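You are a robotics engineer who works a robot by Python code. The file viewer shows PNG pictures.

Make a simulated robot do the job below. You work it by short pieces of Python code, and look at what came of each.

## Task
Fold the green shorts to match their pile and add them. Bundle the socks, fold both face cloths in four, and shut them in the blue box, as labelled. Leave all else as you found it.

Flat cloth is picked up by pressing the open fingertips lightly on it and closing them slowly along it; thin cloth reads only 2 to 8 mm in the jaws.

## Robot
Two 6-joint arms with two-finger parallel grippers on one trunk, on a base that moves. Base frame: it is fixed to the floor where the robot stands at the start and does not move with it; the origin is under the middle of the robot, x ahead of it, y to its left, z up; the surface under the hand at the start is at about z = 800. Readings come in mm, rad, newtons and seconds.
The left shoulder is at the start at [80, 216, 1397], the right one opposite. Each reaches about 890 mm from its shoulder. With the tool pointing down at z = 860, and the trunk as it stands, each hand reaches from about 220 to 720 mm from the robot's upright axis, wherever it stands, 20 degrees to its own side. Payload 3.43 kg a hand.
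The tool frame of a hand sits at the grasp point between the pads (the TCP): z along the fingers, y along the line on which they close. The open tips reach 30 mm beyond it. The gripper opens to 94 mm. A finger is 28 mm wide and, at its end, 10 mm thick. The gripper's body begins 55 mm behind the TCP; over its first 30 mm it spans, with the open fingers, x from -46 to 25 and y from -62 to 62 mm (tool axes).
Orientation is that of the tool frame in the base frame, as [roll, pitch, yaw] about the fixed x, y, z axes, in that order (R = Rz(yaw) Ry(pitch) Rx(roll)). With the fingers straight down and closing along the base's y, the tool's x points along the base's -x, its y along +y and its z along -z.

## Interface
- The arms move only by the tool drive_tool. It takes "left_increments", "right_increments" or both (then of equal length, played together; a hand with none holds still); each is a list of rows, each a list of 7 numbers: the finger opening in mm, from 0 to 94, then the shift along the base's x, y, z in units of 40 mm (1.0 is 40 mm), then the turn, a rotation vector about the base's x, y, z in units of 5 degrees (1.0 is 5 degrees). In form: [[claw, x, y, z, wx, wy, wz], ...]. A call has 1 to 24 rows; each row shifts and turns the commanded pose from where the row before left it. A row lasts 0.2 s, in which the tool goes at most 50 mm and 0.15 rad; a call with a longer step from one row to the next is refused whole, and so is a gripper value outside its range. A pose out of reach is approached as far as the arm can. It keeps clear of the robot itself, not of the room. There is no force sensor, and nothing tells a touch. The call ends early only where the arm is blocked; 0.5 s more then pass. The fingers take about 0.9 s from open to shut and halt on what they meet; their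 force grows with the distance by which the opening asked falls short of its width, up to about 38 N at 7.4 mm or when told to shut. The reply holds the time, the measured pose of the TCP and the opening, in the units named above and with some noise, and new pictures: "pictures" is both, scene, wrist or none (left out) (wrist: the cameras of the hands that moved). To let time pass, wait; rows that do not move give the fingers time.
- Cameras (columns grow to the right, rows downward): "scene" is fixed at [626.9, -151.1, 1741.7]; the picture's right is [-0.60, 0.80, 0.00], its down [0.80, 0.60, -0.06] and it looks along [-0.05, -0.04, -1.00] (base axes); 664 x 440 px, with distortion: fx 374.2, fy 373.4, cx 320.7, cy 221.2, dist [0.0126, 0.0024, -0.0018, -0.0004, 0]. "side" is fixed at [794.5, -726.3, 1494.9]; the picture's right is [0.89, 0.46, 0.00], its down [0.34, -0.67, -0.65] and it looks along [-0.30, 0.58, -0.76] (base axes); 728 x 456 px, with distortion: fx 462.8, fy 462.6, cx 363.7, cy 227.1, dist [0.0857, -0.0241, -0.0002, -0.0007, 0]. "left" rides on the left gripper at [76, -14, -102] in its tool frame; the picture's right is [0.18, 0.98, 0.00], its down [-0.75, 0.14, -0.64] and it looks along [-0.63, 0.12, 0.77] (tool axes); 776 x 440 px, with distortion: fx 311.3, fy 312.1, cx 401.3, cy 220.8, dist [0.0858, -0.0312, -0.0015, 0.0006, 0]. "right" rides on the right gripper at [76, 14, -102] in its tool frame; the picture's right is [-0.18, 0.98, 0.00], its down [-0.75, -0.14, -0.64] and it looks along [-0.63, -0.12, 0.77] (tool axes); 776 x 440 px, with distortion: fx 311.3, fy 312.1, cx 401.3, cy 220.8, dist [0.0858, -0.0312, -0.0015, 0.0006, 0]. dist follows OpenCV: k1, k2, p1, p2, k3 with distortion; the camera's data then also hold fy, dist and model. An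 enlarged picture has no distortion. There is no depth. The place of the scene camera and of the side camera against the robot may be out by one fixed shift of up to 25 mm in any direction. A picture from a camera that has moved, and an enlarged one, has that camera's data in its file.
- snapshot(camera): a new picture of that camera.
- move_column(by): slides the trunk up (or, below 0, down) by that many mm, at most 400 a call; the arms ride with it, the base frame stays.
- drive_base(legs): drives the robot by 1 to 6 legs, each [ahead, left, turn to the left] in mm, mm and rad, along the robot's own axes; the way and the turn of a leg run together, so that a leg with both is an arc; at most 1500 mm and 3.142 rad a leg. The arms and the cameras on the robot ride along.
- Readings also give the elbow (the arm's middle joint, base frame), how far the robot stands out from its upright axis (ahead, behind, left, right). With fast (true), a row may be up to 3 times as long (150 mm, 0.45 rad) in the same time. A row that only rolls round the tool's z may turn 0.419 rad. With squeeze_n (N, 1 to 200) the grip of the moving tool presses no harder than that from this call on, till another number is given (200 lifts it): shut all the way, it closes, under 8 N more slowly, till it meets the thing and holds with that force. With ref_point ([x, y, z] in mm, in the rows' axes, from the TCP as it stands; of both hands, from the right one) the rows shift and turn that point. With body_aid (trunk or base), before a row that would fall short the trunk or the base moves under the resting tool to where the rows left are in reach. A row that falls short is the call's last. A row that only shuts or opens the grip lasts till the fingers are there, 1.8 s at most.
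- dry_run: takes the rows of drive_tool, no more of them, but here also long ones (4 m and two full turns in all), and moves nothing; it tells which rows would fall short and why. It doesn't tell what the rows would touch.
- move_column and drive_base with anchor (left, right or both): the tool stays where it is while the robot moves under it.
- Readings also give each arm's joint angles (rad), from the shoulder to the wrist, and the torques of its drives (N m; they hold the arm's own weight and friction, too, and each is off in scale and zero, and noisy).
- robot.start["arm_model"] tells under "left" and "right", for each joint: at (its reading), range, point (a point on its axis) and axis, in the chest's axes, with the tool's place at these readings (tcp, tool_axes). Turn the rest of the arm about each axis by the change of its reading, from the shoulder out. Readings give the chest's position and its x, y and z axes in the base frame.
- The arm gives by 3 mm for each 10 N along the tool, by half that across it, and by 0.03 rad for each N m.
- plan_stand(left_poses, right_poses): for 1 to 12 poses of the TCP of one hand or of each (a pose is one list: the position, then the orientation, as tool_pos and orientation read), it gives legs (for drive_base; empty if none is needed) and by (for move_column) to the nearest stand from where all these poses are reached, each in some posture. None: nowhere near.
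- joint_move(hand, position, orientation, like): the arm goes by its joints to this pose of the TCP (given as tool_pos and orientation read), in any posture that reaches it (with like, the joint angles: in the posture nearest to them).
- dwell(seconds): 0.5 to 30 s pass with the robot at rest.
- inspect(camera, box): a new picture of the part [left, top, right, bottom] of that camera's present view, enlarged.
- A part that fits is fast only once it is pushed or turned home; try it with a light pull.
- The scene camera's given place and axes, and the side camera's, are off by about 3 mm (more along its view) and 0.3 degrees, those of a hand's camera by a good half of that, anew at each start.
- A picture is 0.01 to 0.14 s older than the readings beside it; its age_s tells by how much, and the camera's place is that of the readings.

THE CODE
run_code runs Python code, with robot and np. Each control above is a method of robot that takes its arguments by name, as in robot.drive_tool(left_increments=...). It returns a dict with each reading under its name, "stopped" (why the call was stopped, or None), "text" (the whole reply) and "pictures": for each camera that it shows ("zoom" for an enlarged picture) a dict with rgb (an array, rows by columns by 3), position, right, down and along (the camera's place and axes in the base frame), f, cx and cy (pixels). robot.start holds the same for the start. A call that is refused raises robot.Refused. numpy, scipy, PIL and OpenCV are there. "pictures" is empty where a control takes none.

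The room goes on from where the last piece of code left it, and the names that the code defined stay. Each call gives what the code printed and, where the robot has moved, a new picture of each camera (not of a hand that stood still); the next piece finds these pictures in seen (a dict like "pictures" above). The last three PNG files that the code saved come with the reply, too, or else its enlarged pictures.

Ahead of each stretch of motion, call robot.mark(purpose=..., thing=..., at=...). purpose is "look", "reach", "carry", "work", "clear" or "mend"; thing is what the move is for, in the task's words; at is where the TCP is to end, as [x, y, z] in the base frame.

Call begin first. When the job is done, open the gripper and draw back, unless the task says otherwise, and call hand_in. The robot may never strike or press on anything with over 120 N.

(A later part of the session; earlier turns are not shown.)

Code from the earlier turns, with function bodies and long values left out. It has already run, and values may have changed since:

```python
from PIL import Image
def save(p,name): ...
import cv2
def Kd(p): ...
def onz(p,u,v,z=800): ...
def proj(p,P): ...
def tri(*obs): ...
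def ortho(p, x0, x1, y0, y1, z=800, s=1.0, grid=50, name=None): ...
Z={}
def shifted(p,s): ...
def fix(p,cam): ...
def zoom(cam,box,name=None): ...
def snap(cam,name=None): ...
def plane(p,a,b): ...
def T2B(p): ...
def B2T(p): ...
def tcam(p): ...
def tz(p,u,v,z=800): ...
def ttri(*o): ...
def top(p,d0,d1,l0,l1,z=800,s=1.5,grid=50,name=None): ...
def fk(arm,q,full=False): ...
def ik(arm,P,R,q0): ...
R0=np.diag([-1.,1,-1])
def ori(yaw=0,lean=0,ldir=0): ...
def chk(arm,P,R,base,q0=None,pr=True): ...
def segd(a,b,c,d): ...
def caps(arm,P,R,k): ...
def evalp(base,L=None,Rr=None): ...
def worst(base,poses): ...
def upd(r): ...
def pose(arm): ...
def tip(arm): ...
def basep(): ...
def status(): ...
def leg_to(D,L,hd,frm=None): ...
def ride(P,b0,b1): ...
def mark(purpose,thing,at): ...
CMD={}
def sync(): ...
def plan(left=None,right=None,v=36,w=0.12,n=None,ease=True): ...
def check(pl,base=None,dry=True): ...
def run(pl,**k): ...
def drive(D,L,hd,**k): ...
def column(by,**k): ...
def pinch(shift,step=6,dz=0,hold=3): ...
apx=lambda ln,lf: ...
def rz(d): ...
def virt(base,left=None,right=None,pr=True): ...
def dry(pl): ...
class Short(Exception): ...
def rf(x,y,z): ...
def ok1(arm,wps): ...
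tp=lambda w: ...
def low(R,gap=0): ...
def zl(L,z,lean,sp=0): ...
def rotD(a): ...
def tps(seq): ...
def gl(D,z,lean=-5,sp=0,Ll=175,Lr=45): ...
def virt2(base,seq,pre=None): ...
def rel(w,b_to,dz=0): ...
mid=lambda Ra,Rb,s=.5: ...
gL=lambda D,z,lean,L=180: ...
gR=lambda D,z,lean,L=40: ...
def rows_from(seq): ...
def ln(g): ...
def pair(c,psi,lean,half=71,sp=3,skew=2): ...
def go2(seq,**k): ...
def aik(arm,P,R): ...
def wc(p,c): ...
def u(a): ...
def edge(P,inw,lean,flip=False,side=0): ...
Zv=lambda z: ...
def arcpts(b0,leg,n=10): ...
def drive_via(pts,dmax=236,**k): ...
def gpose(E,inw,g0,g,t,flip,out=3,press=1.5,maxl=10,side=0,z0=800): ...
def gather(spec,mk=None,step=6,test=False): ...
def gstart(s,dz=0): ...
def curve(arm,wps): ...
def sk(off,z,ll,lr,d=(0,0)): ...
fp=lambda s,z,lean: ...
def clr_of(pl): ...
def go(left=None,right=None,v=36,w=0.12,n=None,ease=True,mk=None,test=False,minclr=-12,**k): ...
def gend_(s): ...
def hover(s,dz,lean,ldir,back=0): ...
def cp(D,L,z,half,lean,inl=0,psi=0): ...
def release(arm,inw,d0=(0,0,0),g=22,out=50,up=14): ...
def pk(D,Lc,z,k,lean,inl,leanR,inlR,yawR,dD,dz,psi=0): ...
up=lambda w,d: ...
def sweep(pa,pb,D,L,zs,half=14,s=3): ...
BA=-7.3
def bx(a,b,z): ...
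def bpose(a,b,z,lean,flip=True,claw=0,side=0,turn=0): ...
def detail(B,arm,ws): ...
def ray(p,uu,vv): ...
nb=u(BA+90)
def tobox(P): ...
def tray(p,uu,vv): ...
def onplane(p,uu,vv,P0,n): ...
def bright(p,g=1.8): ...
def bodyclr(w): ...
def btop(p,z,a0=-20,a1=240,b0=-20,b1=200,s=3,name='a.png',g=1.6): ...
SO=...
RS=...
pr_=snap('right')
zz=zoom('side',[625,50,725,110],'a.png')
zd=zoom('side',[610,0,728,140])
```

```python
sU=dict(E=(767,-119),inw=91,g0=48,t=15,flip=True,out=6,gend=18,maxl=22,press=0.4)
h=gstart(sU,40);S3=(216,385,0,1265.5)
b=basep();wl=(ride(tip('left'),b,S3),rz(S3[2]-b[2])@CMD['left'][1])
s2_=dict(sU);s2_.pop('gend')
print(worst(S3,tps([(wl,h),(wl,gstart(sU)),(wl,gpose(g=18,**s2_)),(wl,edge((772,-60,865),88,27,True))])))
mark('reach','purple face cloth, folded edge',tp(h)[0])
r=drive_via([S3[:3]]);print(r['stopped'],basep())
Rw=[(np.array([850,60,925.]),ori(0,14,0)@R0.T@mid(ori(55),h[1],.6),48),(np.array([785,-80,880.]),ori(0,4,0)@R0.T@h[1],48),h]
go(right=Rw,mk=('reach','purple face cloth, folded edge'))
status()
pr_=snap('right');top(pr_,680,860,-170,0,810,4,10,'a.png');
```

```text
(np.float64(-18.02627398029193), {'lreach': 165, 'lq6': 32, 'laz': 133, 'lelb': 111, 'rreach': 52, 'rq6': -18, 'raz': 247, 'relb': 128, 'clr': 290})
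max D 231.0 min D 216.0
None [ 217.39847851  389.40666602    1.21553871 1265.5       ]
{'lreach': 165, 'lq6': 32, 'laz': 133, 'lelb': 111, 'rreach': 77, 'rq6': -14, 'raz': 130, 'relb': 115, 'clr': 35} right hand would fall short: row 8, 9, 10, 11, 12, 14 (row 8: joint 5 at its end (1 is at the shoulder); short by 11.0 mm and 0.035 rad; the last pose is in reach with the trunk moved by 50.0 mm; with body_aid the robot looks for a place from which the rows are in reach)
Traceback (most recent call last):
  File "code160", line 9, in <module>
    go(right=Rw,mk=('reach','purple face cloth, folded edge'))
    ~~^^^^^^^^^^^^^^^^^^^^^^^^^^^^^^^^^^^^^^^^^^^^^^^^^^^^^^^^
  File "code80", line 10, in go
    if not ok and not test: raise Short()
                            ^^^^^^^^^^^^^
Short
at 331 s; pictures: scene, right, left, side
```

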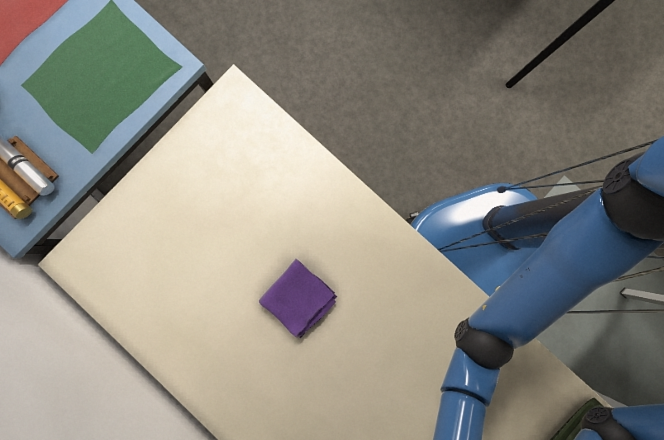

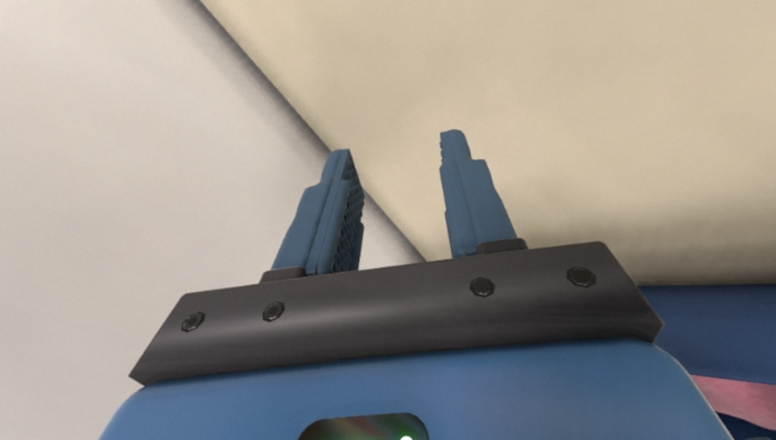

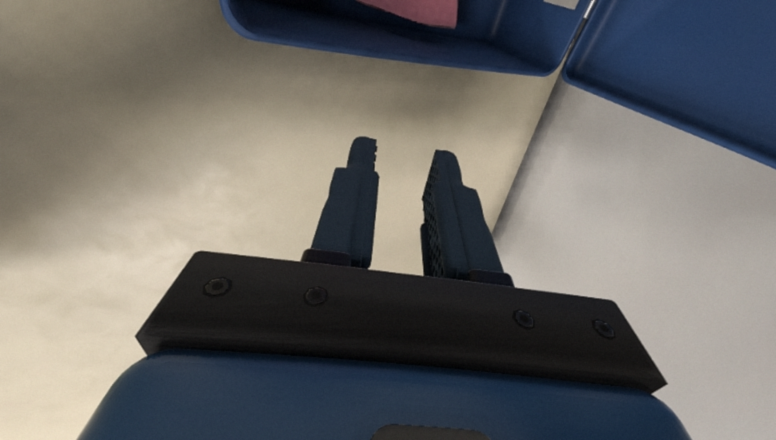

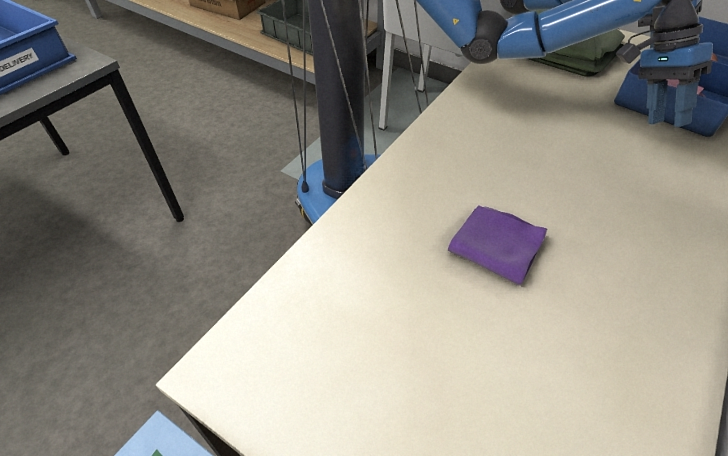

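```python
S3=tuple(basep()[:3])+(1340,)
wl=(tip('left')+Zv(75),CMD['left'][1])
print(worst(S3,tps([(wl,h),(wl,gstart(sU)),(wl,gpose(g=18,**s2_)),(wl,edge((778,-65,860),80,26,True))])))
r=column(75);print(r['stopped'],basep())
Rw=[(np.array([850,70,955.]),ori(0,14,0)@R0.T@mid(ori(55),h[1],.55),48),(np.array([785,-80,880.]),ori(0,6,0)@R0.T@h[1],48),h]
go(right=Rw,mk=('reach','purple face cloth, folded edge'))
status()
pr_=snap('right');top(pr_,680,860,-170,0,810,4,10,'a.png');
```

```text
(np.float64(21.629821595151952), {'lreach': 165, 'lq6': 32, 'laz': 133, 'lelb': 186, 'rreach': 21, 'rq6': 29, 'raz': 240, 'relb': 197, 'clr': 290})
None [ 217.48784222  389.51627499    1.2326724  1340.9       ]
right err [-0.2 -0.1  0.7] 0.1 deg w 48.4
left tip [ 884.2  488.7 1024.8] dir [ 0.4  -0.04 -0.91] x [0.1 1.  0. ] w 25.6 q [-0.24  0.61  1.65 -0.05 -1.84 -1.48] tq [15.43  7.84  0.39]
right tip [ 766.5 -101.1  847.8] dir [-0.01  0.26 -0.97] x [-1.   -0.02  0.  ] w 48.4 q [ 0.65  0.67  1.    0.22 -1.82 -0.61] tq [21.59  7.22 -0.24]
base [ 217.5  389.3    1.2 1340.9] clock 336.1
at 336 s; pictures: scene, right, left, side, a.png
```

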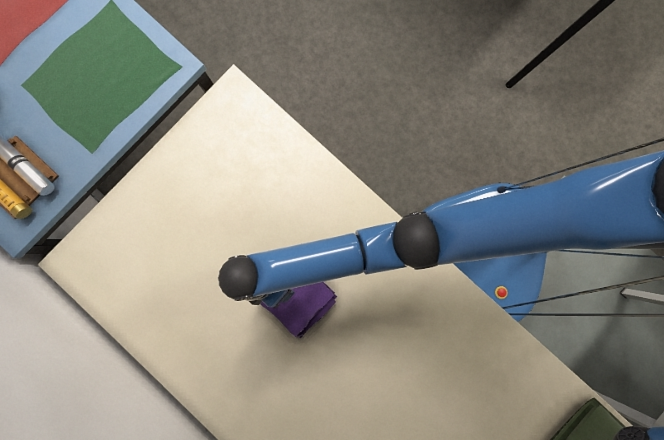

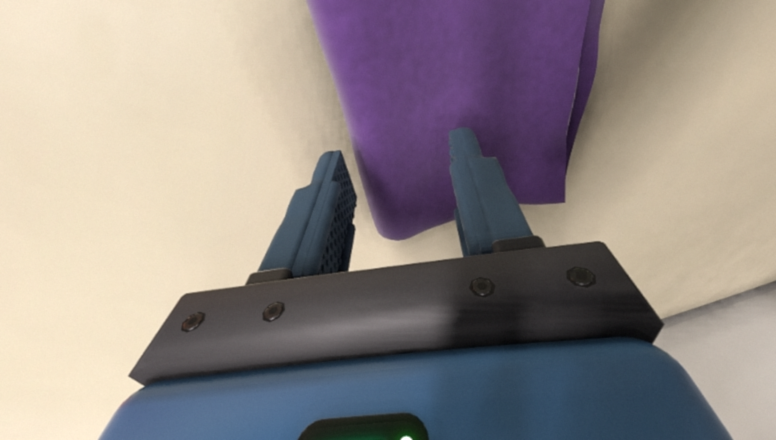

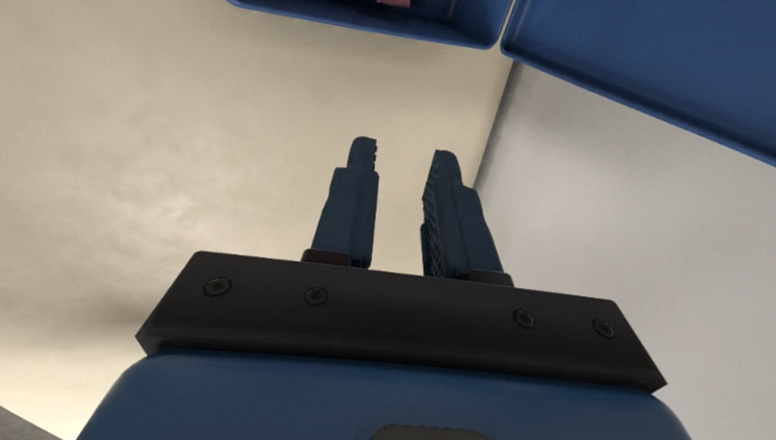

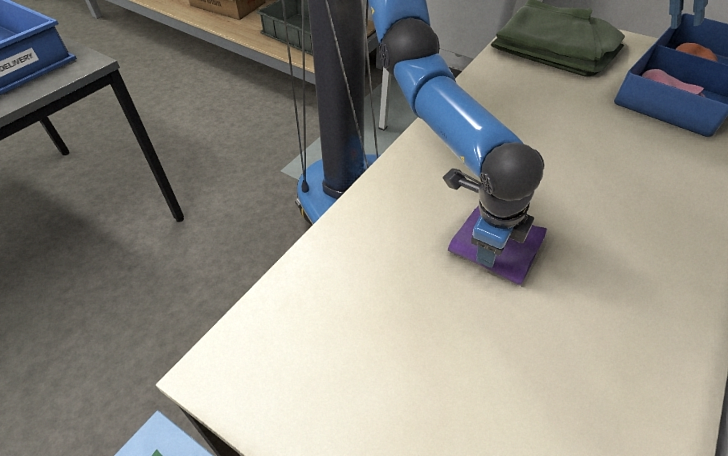

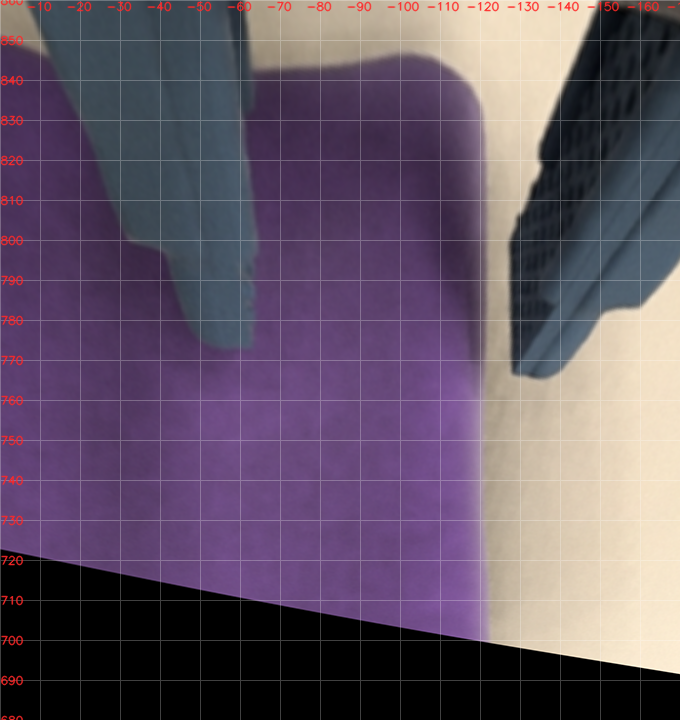

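```python
sU=dict(E=(767,-121),inw=90.5,g0=52,t=15,flip=True,out=6,gend=18,maxl=22,press=0.4)
go(right=[gstart(sU)],v=16,mk=('reach','purple face cloth, folded edge'))
gather({'right':sU},mk=('work','pinch the purple face cloth'),step=6)
status()
Z['a']=zoom('right',[260,0,600,250],'a.png');Z['b']=zoom('side',[420,180,575,310],'b.png')
```

```text
right err [-0.3 -0.3  2. ] 0.2 deg w 52.0
right err [ 0.6 -0.6  4.5] 0.2 deg w 12.8
left tip [ 883.8  489.1 1025.1] dir [ 0.41 -0.04 -0.91] x [0.1 1.  0. ] w 25.6 q [-0.24  0.62  1.64 -0.05 -1.84 -1.48] tq [15.29  8.11  0.44]
right tip [767.3 -84.6 811.6] dir [-0.    0.37 -0.93] x [-1.   -0.01 -0.  ] w 12.8 q [ 0.66  0.73  0.74  0.3  -1.71 -0.65] tq [17.3   4.62  0.05]
base [ 216.4  390.3    1.2 1340.9] clock 340.2
at 340 s; pictures: scene, right, side, a.png, b.png
```

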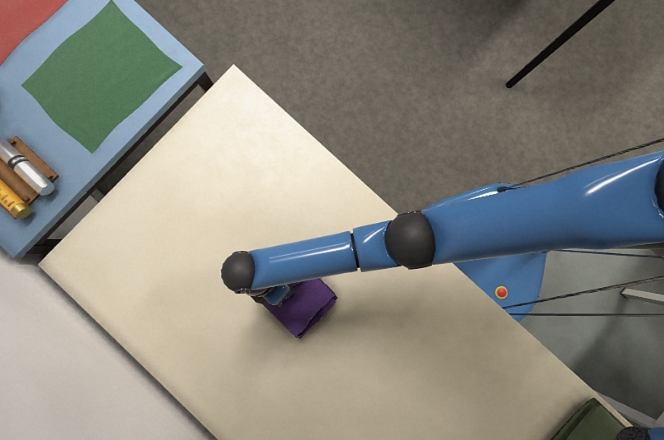

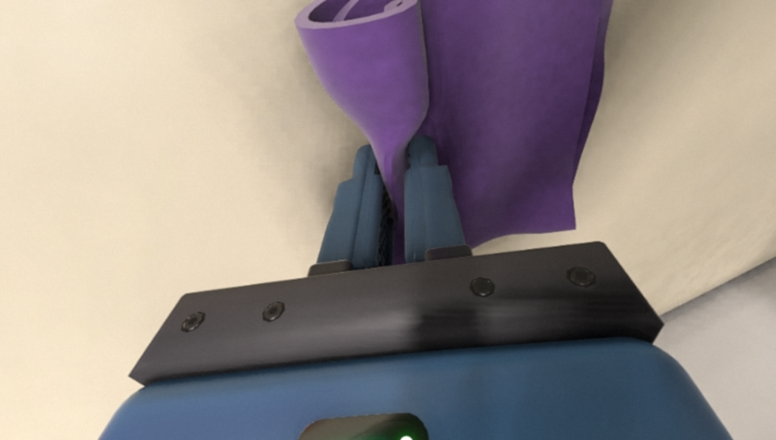

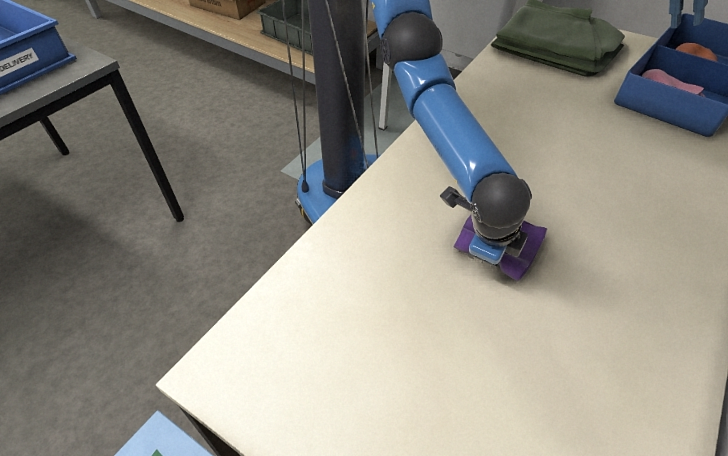

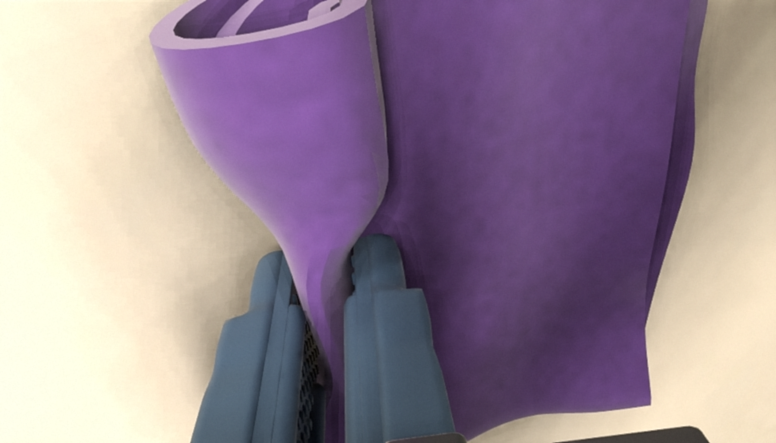

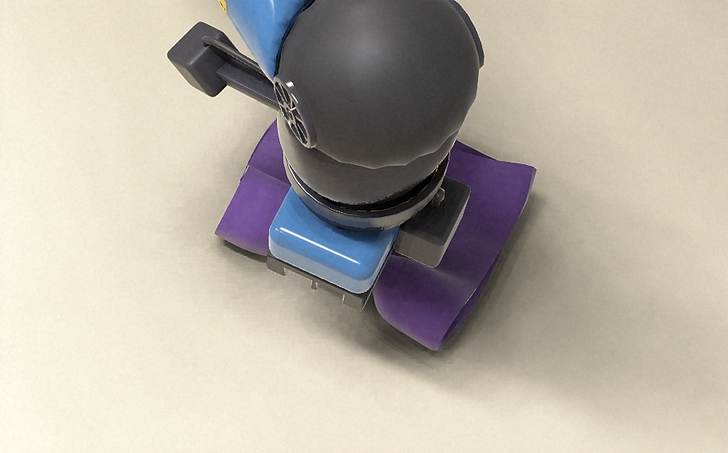

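```python
S4=(222,565,24,1341)
PU=[bpose(112,90,1008,46),bpose(140,90,968,48),bpose(148,90,928,47),bpose(118,90,898,39),bpose(84,90,868,27),bpose(54,90,848,14)]
b=basep();wl=(ride(tip('left'),b,S4),rz(S4[2]-b[2])@CMD['left'][1])
print(worst(S4,tps([(wl,w) for w in PU])),[bodyclr(w) for w in PU])
LIDW=[bpose(265,190,1085,38),bpose(140,190,1090,44),bpose(40,190,1020,50),bpose(-8,190,900,55)]
print(worst(S4,tps([(wl,w) for w in LIDW])))
cR=rel(PU[0],S4);print(cR[0].round())
Rw=[edge((774,-62,858),86,26,True)+(0,),edge((805,-10,915),55,30,True)+(0,),edge((885,130,980),5,40,True)+(0,),cR]
virt(S4,None,PU+LIDW)
go(right=Rw,v=30,test=True)
```

```text
(np.float64(32.999890253855966), {'lreach': 164, 'lq6': 32, 'laz': 133, 'lelb': 187, 'rreach': 121, 'rq6': 73, 'raz': 163, 'relb': 134, 'clr': 136}) [142, 104, 72, 47, 37, 41]
(np.float64(9.15579681044808), {'lreach': 164, 'lq6': 32, 'laz': 133, 'lelb': 187, 'rreach': 26, 'rq6': 79, 'raz': 84, 'relb': 114, 'clr': 9})
[ 895.  141. 1008.]
(222, 565, 24, 1341) every row is in reach
{'lreach': 164, 'lq6': 33, 'laz': 133, 'lelb': 186, 'rreach': 21, 'rq6': 20, 'raz': 163, 'relb': 130, 'clr': 135} every row is in reach
at 340 s; pictures: scene, side
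```

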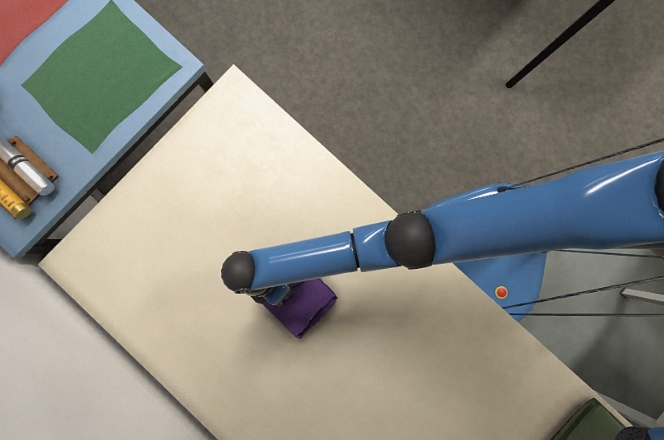

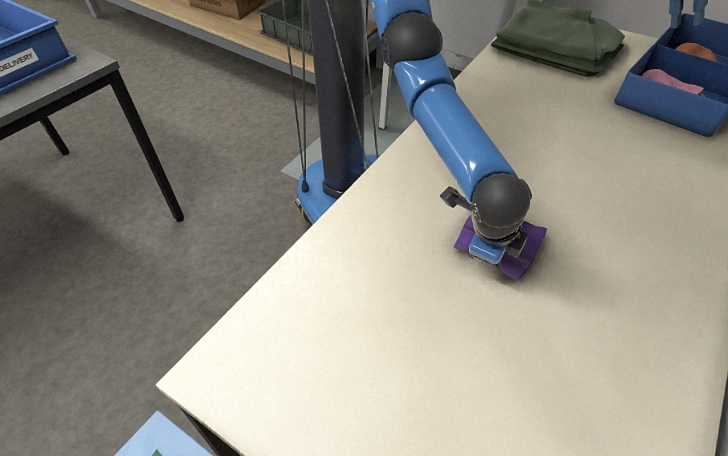

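```python
S4=(221,565,27,1341);cR=rel(PU[0],S4)
Rw=[edge((774,-62,858),86,26,True)+(0,),edge((803,-15,915),55,30,True)+(0,),edge((875,85,980),5,40,True)+(0,),cR]
go(right=Rw,v=30,mk=('carry','purple face cloth'))
Z['u_s']=zoom('scene',[250,320,420,440],'a.png');Z['u_d']=zoom('side',[560,20,728,220],'b.png')
status()
```

```text
right err [-1.3 -1.3  0.9] 0.0 deg w 9.2
left tip [ 884.8  488.5 1024.6] dir [ 0.4  -0.04 -0.91] x [0.1 1.  0. ] w 25.6 q [-0.24  0.62  1.64 -0.05 -1.84 -1.48] tq [15.34  7.93  0.43]
right tip [ 881.1  104.6 1008.9] dir [ 0.6  -0.39 -0.69] x [0.55 0.84 0.  ] w 9.2 q [-0.03  0.35  1.85 -0.44 -1.51  2.06] tq [17.32  7.28  0.69]
base [ 217.7  389.4    1.2 1340.9] clock 346.7
at 347 s; pictures: scene, right, side, a.png, b.png
```

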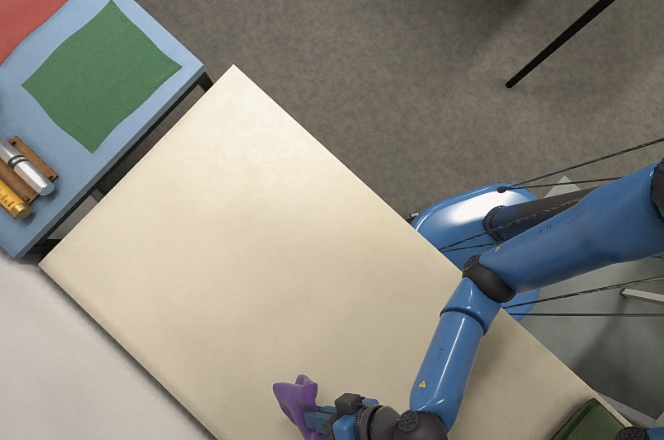

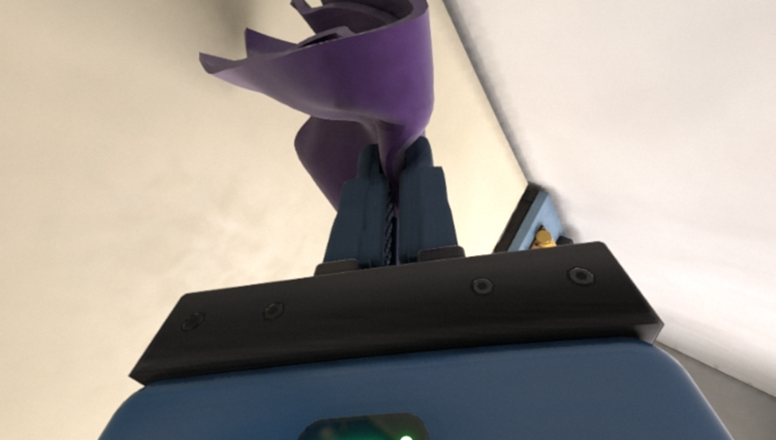

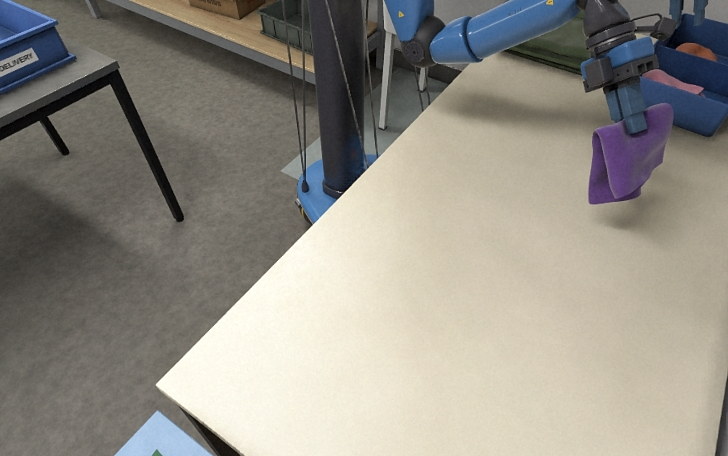

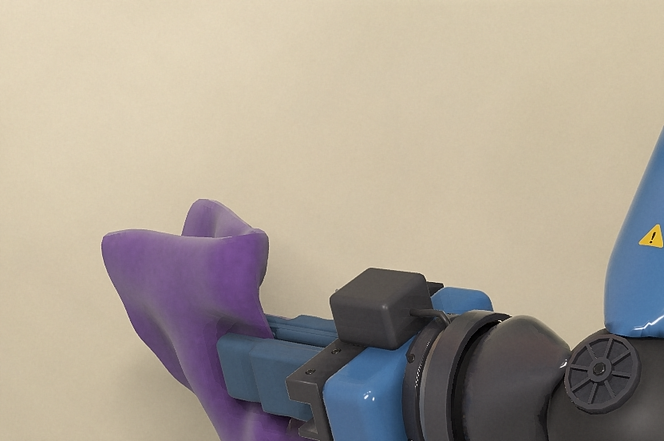

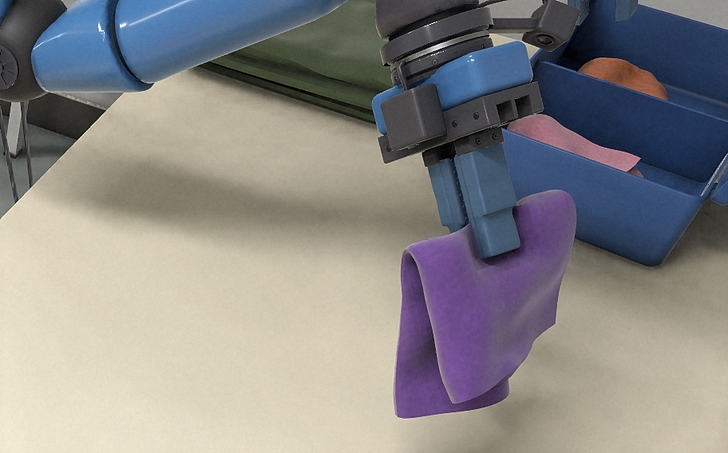

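```python
T=tip('right');Rr_=pose('right')[1];ia=np.degrees(np.arctan2(Rr_[1,2],Rr_[0,2]))
for nm,(p,q) in dict(up=((103,238),(453,403)),low=((200,200),(397,416)),spine=((265,235),(408,248))).items():
    P,e=ttri((Z['u_s'],)+p,(Z['u_d'],)+q);d_=P-T;print(nm,np.round([d_@u(ia),d_@u(ia+90),d_[2]]),e)
pr_=snap('right')
for nm,(uu,vv) in dict(l1=(200,55),l2=(246,30),l3=(292,3),lowmid=(296,140)).items():
    d_=onplane(pr_,uu,vv,T+Zv(-105),Zv(1))-T;print(nm,np.round([d_@u(ia),d_@u(ia+90),d_[2]]))
mark('carry','purple face cloth to the CLOTHS compartment',tp(PU[0])[0])
r=drive_via([S4[:3]]);print(r['stopped'],basep())
status();print(tobox(tip('right')))
pr_=snap('right');btop(pr_,825,-20,240,-20,220,2.8);zoom('side',[610,0,728,140],'c.png');
```

```text
up [ 70. -52. -66.] [3.0, 3.0]
low [  23.  -36. -132.] [0.2, 0.2]
spine [-23. -52.   5.] [2.3, 2.3]
l1 [ -30.   53. -105.]
l2 [  -1.   58. -105.]
l3 [  32.   64. -105.]
lowmid [  -1.   -7. -105.]
max D 229.0 min D 218.0
None [ 220.46987466  563.71290953   27.38989714 1340.9       ]
left tip [ 775.6  946.7 1024.6] dir [ 0.38  0.14 -0.91] x [-0.35  0.94  0.  ] w 25.6 q [-0.24  0.62  1.64 -0.05 -1.84 -1.48] tq [15.66  7.93  0.42]
right tip [ 941.8  600.9 1009.1] dir [ 0.71 -0.09 -0.7 ] x [0.12 0.99 0.  ] w 9.2 q [-0.03  0.36  1.85 -0.44 -1.52  2.06] tq [17.49  6.65  0.91]
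base [ 220.5  563.7   27.4 1340.9] clock 349.6
[ 109.08576484   92.24921793 1009.13310021]
at 350 s; pictures: scene, right, left, side, a.png, c.png
```

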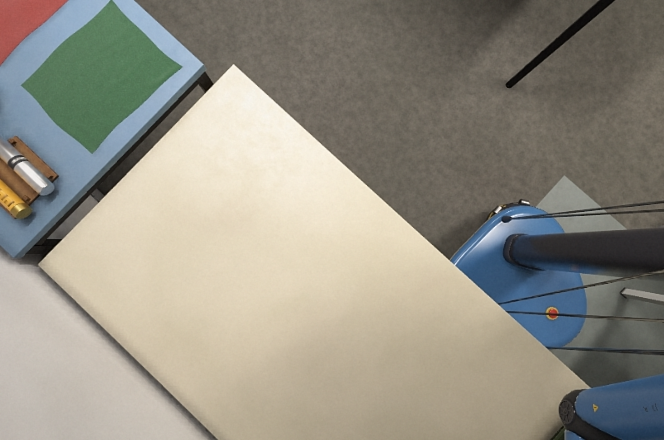

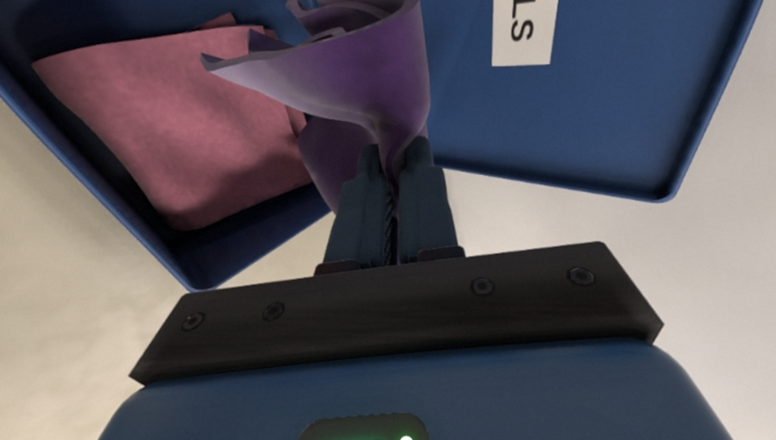

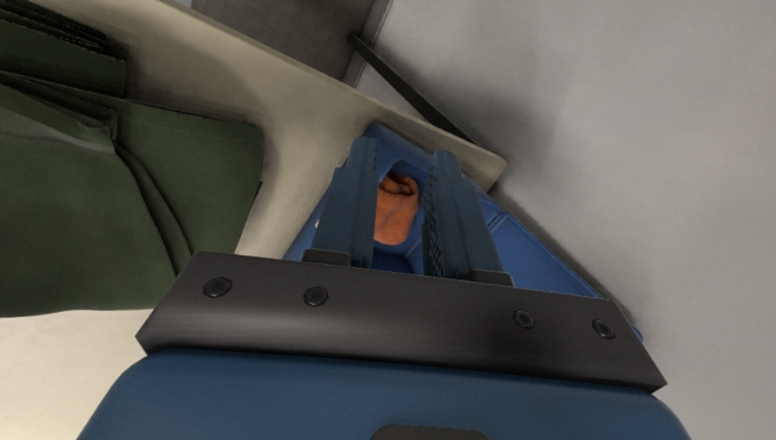

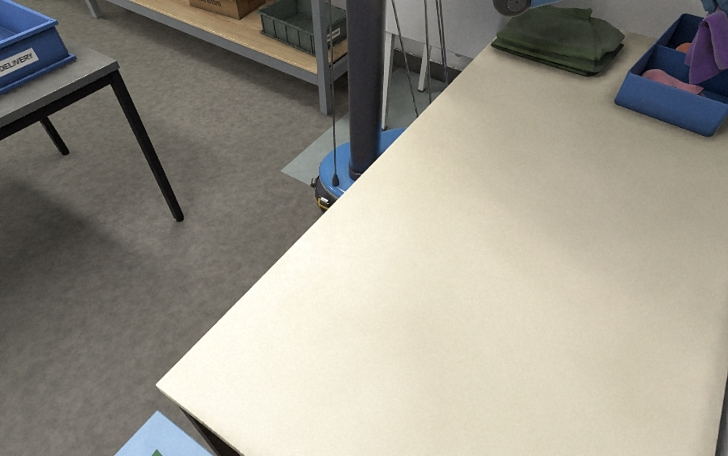

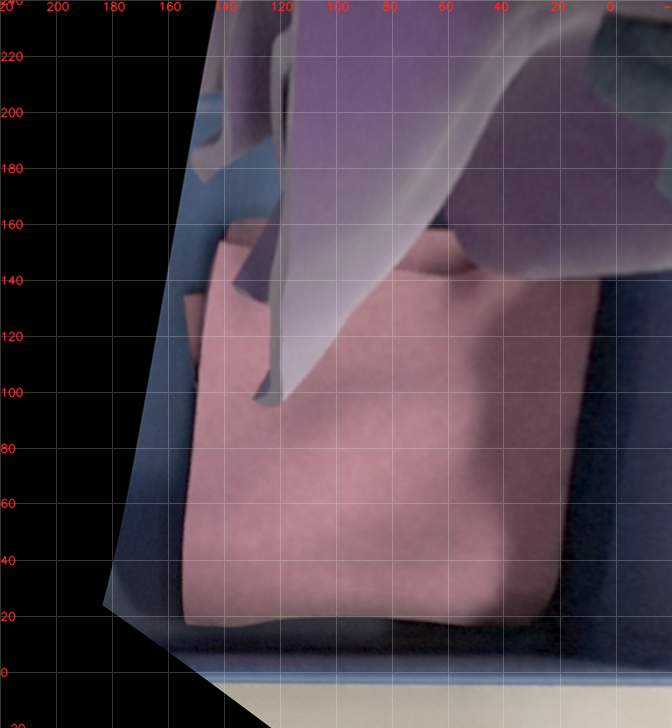

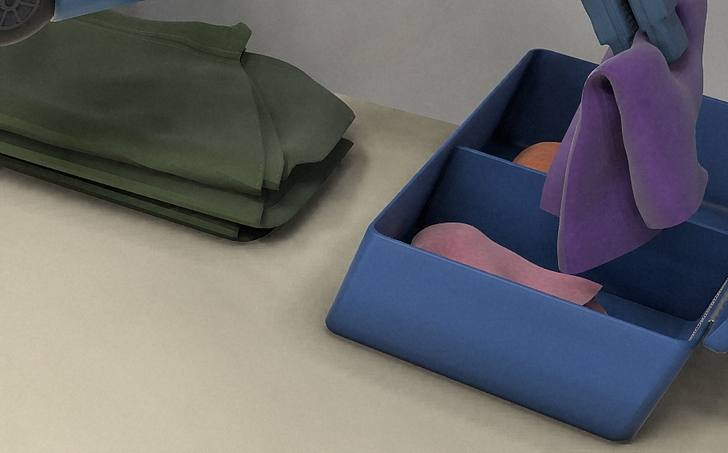

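```python
PU2=[bpose(132,91,956,48),bpose(160,91,942,50),bpose(156,91,925,50),bpose(120,91,897,40),bpose(85,91,869,28),bpose(56,91,850,15)]
print([bodyclr(w) for w in PU2])
go(right=PU2,v=18,mk=('carry','purple face cloth into the CLOTHS compartment'))
status()
pr_=snap('right');btop(pr_,835,-20,240,-20,220,2.8);save(bright(pr_,1.5),'b.png');save(bright(zoom('side',[620,20,728,130]),1.4),'c.png');
```

```text
[90, 86, 70, 44, 36, 42]
right err [ 0.2 -0.6 -0.3] 0.5 deg w 9.2
left tip [ 776.1  945.5 1024.7] dir [ 0.38  0.14 -0.91] x [-0.35  0.94  0.  ] w 25.6 q [-0.24  0.62  1.64 -0.05 -1.84 -1.48] tq [15.26  7.91  0.41]
right tip [889.5 605.8 849.8] dir [ 0.27 -0.03 -0.96] x [0.13 0.99 0.  ] w 9.2 q [ 0.04  0.38  1.49 -0.14 -1.64  2.11] tq [17.14  6.39 -0.09]
base [ 220.7  562.7   27.4 1340.9] clock 355.5
at 356 s; pictures: scene, right, side, a.png, b.png, c.png
```

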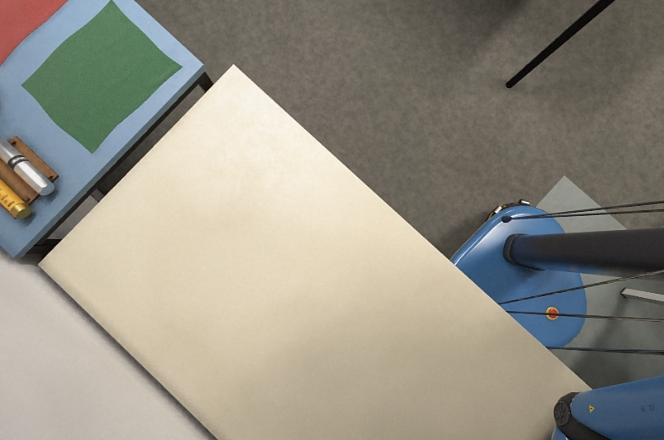

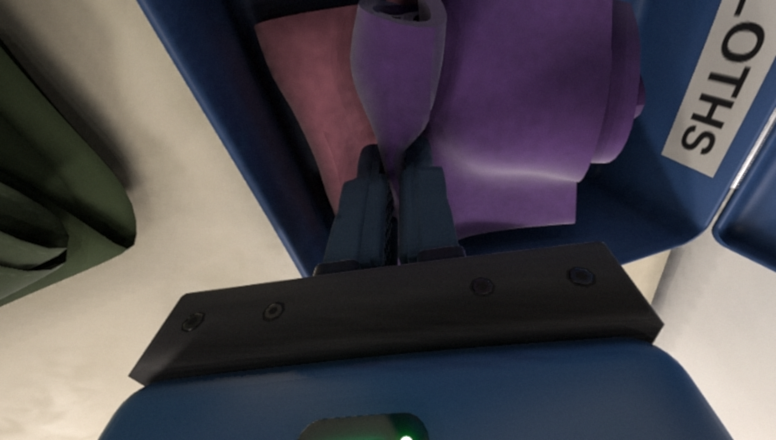

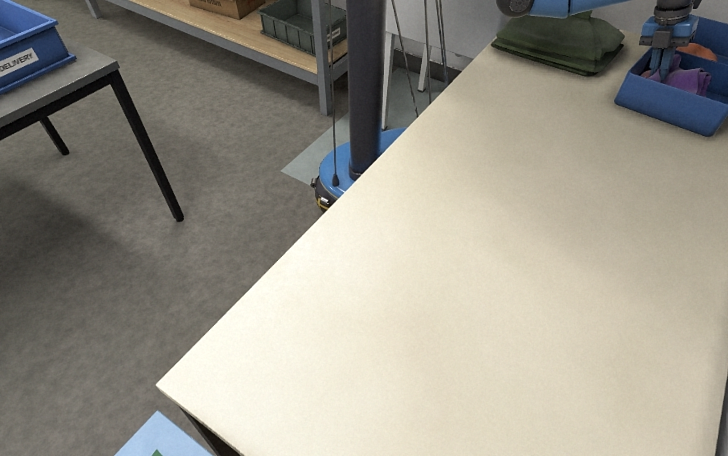

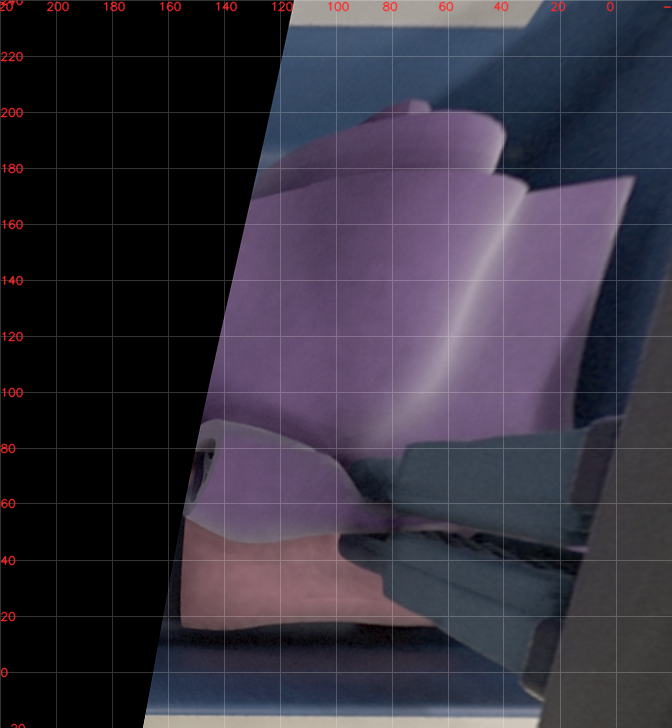

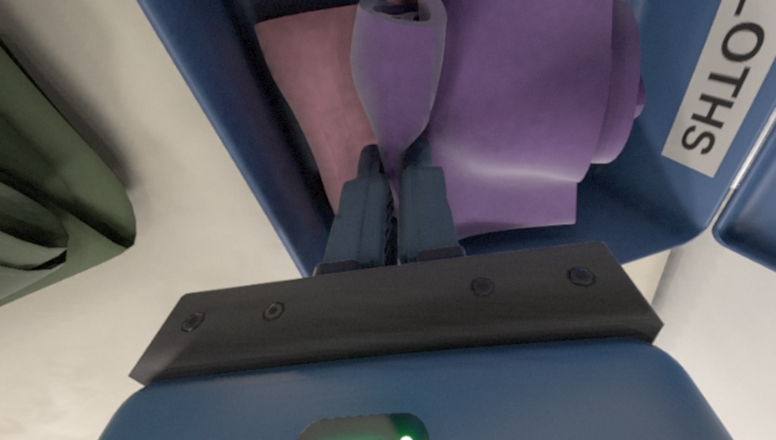

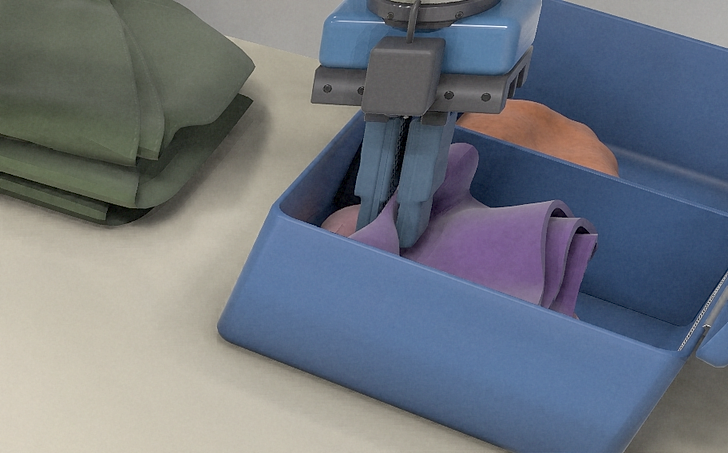

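```python
RU=[bpose(55,91,846,11,claw=28),bpose(49,91,862,9,claw=28),bpose(48,91,900,14,claw=28),bpose(66,96,950,26,claw=28)]
go(right=RU,v=18,mk=('clear','purple face cloth'))
status()
pr_=snap('right');Z['pu_in']=pr_;btop(pr_,842,-20,240,-20,220,2.8);save(bright(pr_,1.5),'b.png');Z['pu_ind']=zoom('side',[620,20,728,130]);save(bright(Z['pu_ind'],1.4),'c.png');
```

```text
right err [-0.2 -0.1  0.1] 0.3 deg w 28.0
left tip [ 776.1  945.6 1024.7] dir [ 0.38  0.14 -0.91] x [-0.35  0.94  0.  ] w 25.6 q [-0.24  0.62  1.64 -0.05 -1.84 -1.48] tq [15.21  7.89  0.46]
right tip [899.2 610.1 950.1] dir [ 0.43 -0.05 -0.9 ] x [0.13 0.99 0.  ] w 28.0 q [-0.01  0.39  1.75 -0.26 -1.76  2.09] tq [17.37  7.46  0.37]
base [ 220.8  562.8   27.4 1340.9] clock 357.9
at 358 s; pictures: scene, right, side, a.png, b.png, c.png
```

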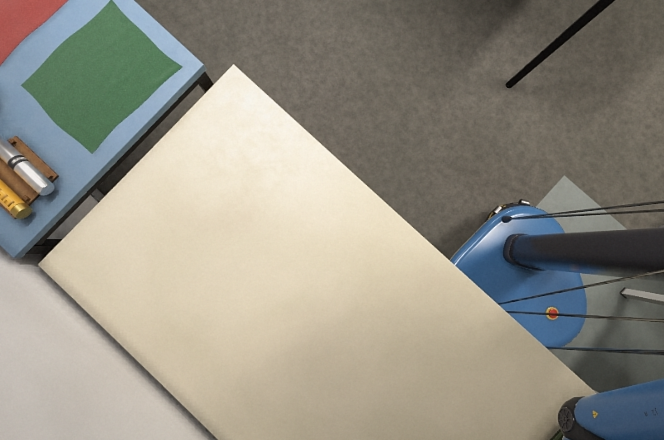

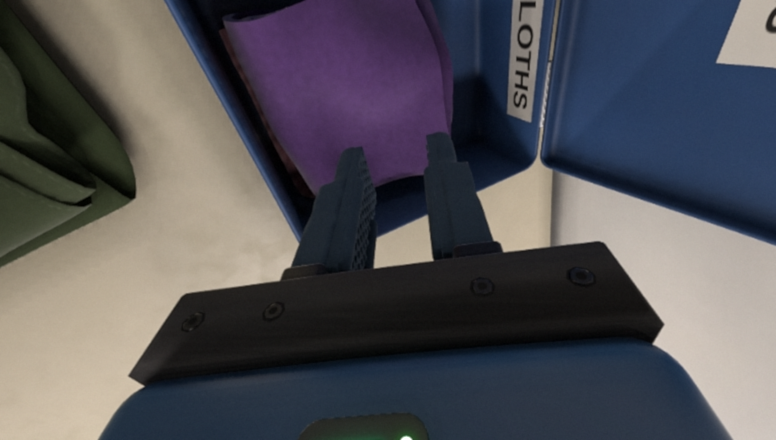

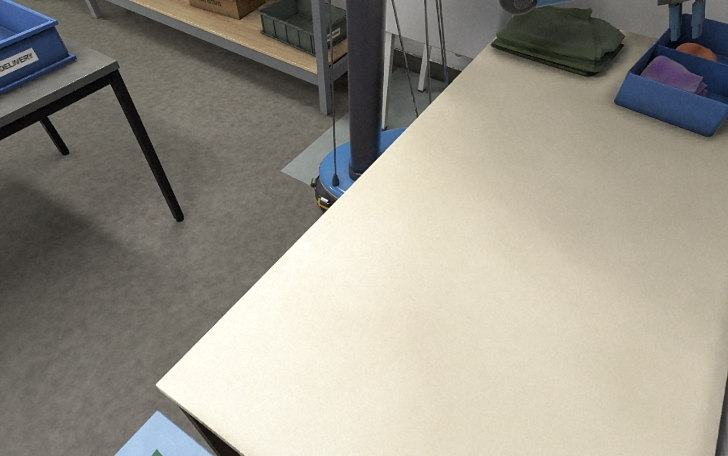

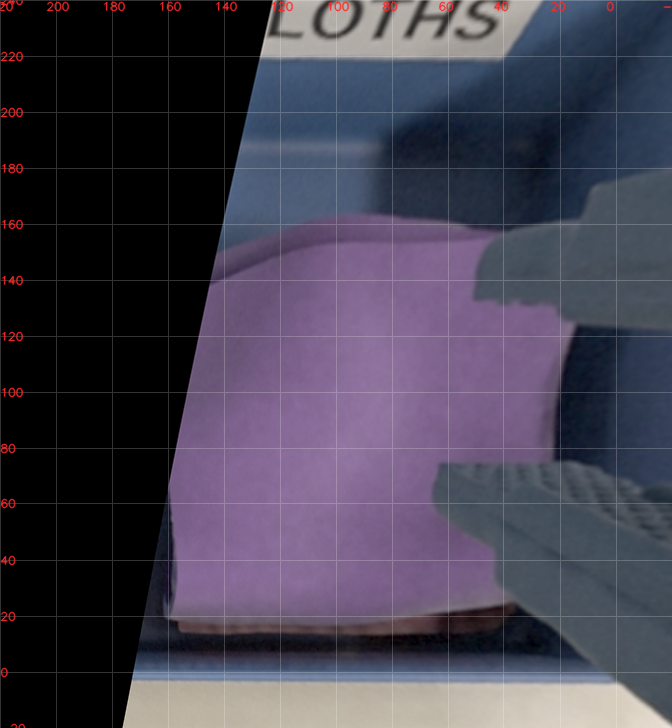

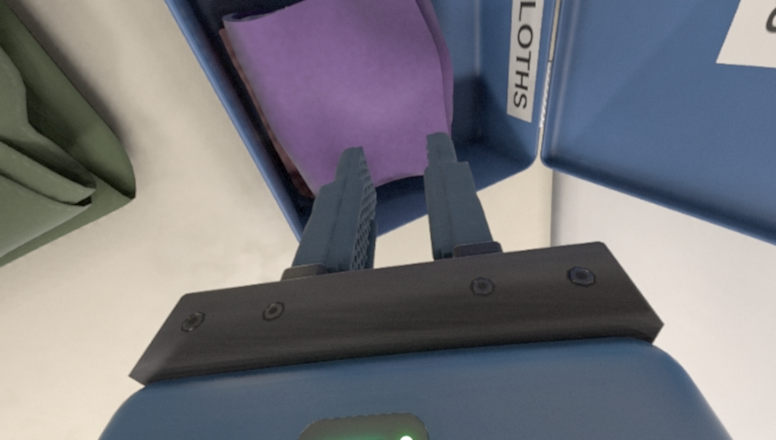

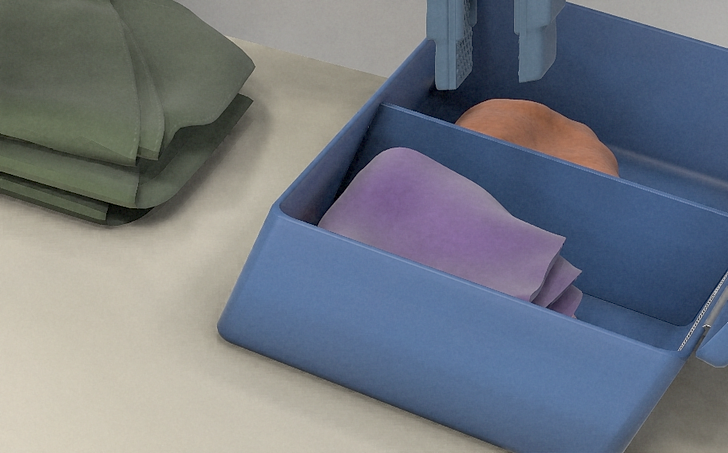

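```python
zd=Z['pu_ind']
print('purple top',tobox(onplane(zd,400,148,bx(0,168,0),nb)).round(),'socks top',tobox(onplane(zd,510,99,bx(0,320,0),nb)).round())
q=Z['lid1'];na=u(BA)
for nm,(uu,vv,a_) in dict(rt=(50,258,273),lt=(55,296,273),rb=(90,252,268),lb=(92,291,268),lidL=(97,345,262),lidR=(90,163,262)).items():
    print(nm,tobox(onplane(q,uu,vv,bx(a_,0,0),na)).round())
A0=Z['d_l0'];im=A0['rgb'][0:110,520:680];Image.fromarray(cv2.resize(bright(A0)['rgb'][0:110,520:680],None,fx=5,fy=5,interpolation=cv2.INTER_CUBIC)).save('a.png')
Z['l_lid']=zoom('left',[470,160,690,370]);save(bright(Z['l_lid'],1.5),'b.png')
Z['hinge']=zoom('right',[480,40,640,200]);save(bright(Z['hinge'],1.6),'c.png')
```

```text
purple top [ 37. 168. 864.] socks top [ 67. 320. 844.]
rt [ 273.  156. 1120.]
lt [ 273.  242. 1120.]
rb [ 268.  155. 1101.]
lb [ 268.  243. 1101.]
lidL [ 262.  370. 1102.]
lidR [ 262.  -18. 1100.]
at 358 s; pictures: a.png, b.png, c.png
```

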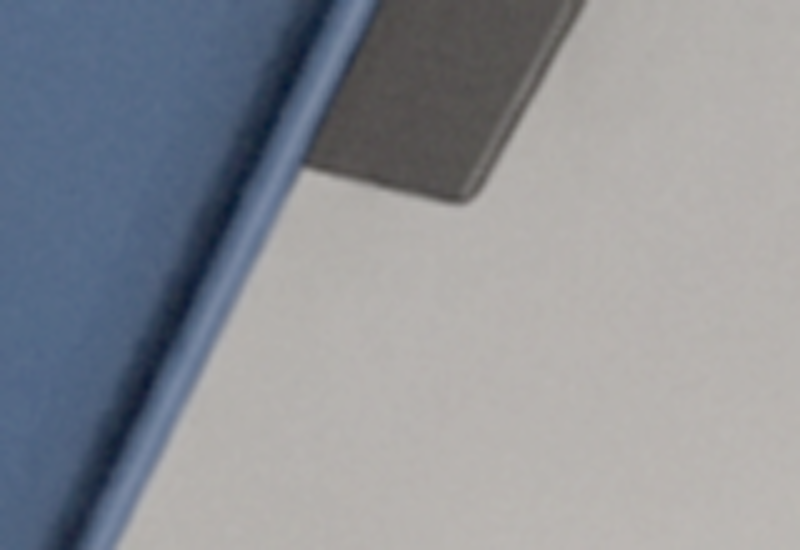

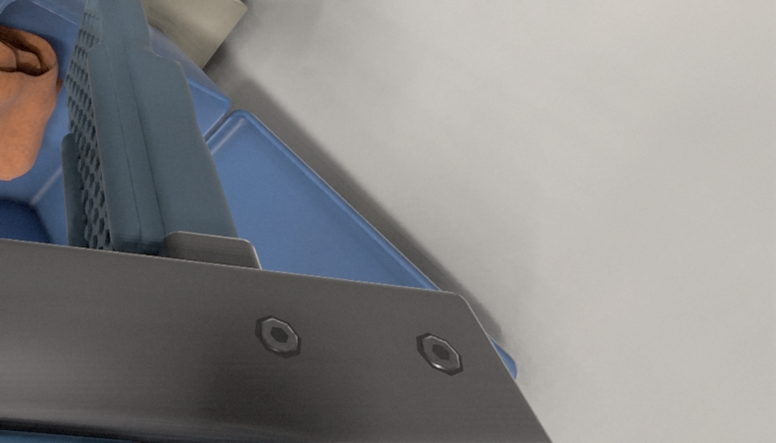

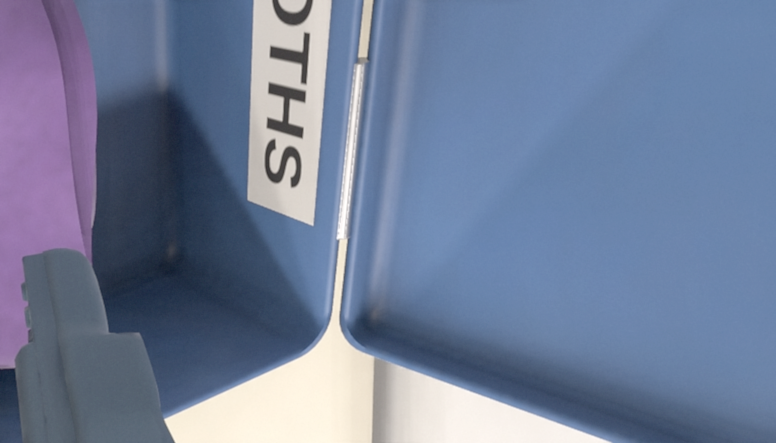

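```python
hz=Z['hinge']
for z in(878,881,884): print('hinge',z,tobox(tz(hz,360,62,z)).round(1),tobox(tz(hz,343,238,z)).round(1))
pl_=snap('left');zw=zoom('left',[290,0,530,200]);save(bright(zw,1.5),'a.png')
print(B2T(pl_['position']))
```

```text
hinge 878 [226.7  86.9 878. ] [226.9  34.8 878. ]
hinge 881 [223.6  88.1 881. ] [223.7  36.8 881. ]
hinge 884 [220.5  89.4 884. ] [220.7  38.9 884. ]
[ 686.71833145  992.91415201 1139.1       ]
at 358 s; pictures: a.png
```

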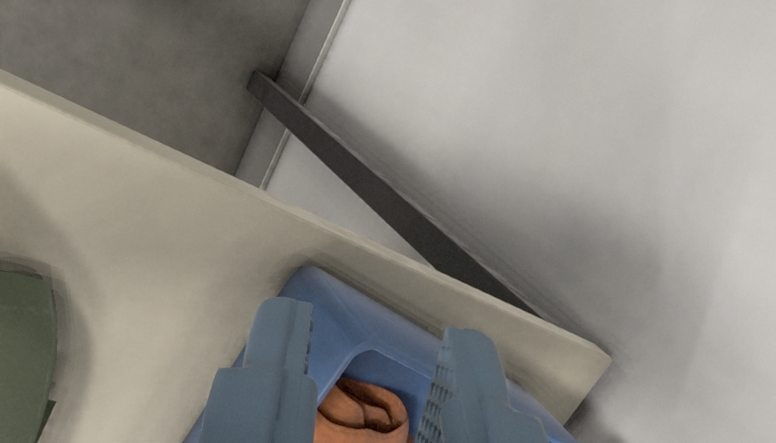

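```python
print('wall foot',tz(zw,310,2,0),tz(zw,236,174,0),'table corner',tz(zw,611,359,800),'leg',tz(zw,252,82,0))
HA,HZ=222.5,882
def tabT(th,r=241,n=6):
    t=np.radians(th);return np.array([HA-r*np.cos(t)+n*np.sin(t),HZ+r*np.sin(t)+n*np.cos(t)])
def fork(th,phi,g,x,dpt,b=190):
    """tab tip at lateral x (toward the upper finger) and dpt inside the fingertips"""
    p=np.radians(phi);d_=np.array([np.cos(p),-np.sin(p)]);w_=np.array([np.sin(p),np.cos(p)])
    C=tabT(th)+dpt*d_-x*w_;return bpose(C[0],b,C[1],90-phi,claw=g)
print(tabT(100.3),tabT(0))
for f in[fork(100.3,48,70,22,22),fork(80,48,70,28,20),fork(45,45,40,0,18),fork(0,35,40,-12,12)]:
    print(tobox(f[0]).round(),f[0].round(),worst(basep(),tps([((tip('left'),CMD['left'][1]),f)]))[1])
```

```text
wall foot [1147.2 1023.4    0. ] [1146.3  766.4    0. ] table corner [1140.5  917.7  800. ] leg [1114.4  894.8    0. ]
[ 271.49464407 1118.04348085] [-18.5 888. ]
[ 270.  190. 1087.] [1114.  677. 1087.] {'lreach': 165, 'lq6': 32, 'laz': 133, 'lelb': 186, 'rreach': 42, 'rq6': 136, 'raz': 182, 'relb': 300, 'clr': 183}
[ 179.  190. 1087.] [1024.  689. 1087.] {'lreach': 165, 'lq6': 32, 'laz': 133, 'lelb': 186, 'rreach': 114, 'rq6': 87, 'raz': 164, 'relb': 230, 'clr': 136}
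[  69.  190. 1044.] [ 915.  703. 1044.] {'lreach': 165, 'lq6': 32, 'laz': 133, 'lelb': 186, 'rreach': 188, 'rq6': 72, 'raz': 132, 'relb': 161, 'clr': 62}
[ -2. 190. 891.] [844. 712. 891.] {'lreach': 165, 'lq6': 32, 'laz': 133, 'lelb': 186, 'rreach': 158, 'rq6': 145, 'raz': 97, 'relb': 111, 'clr': 82}
at 358 s; pictures: none, as the robot has not moved
```

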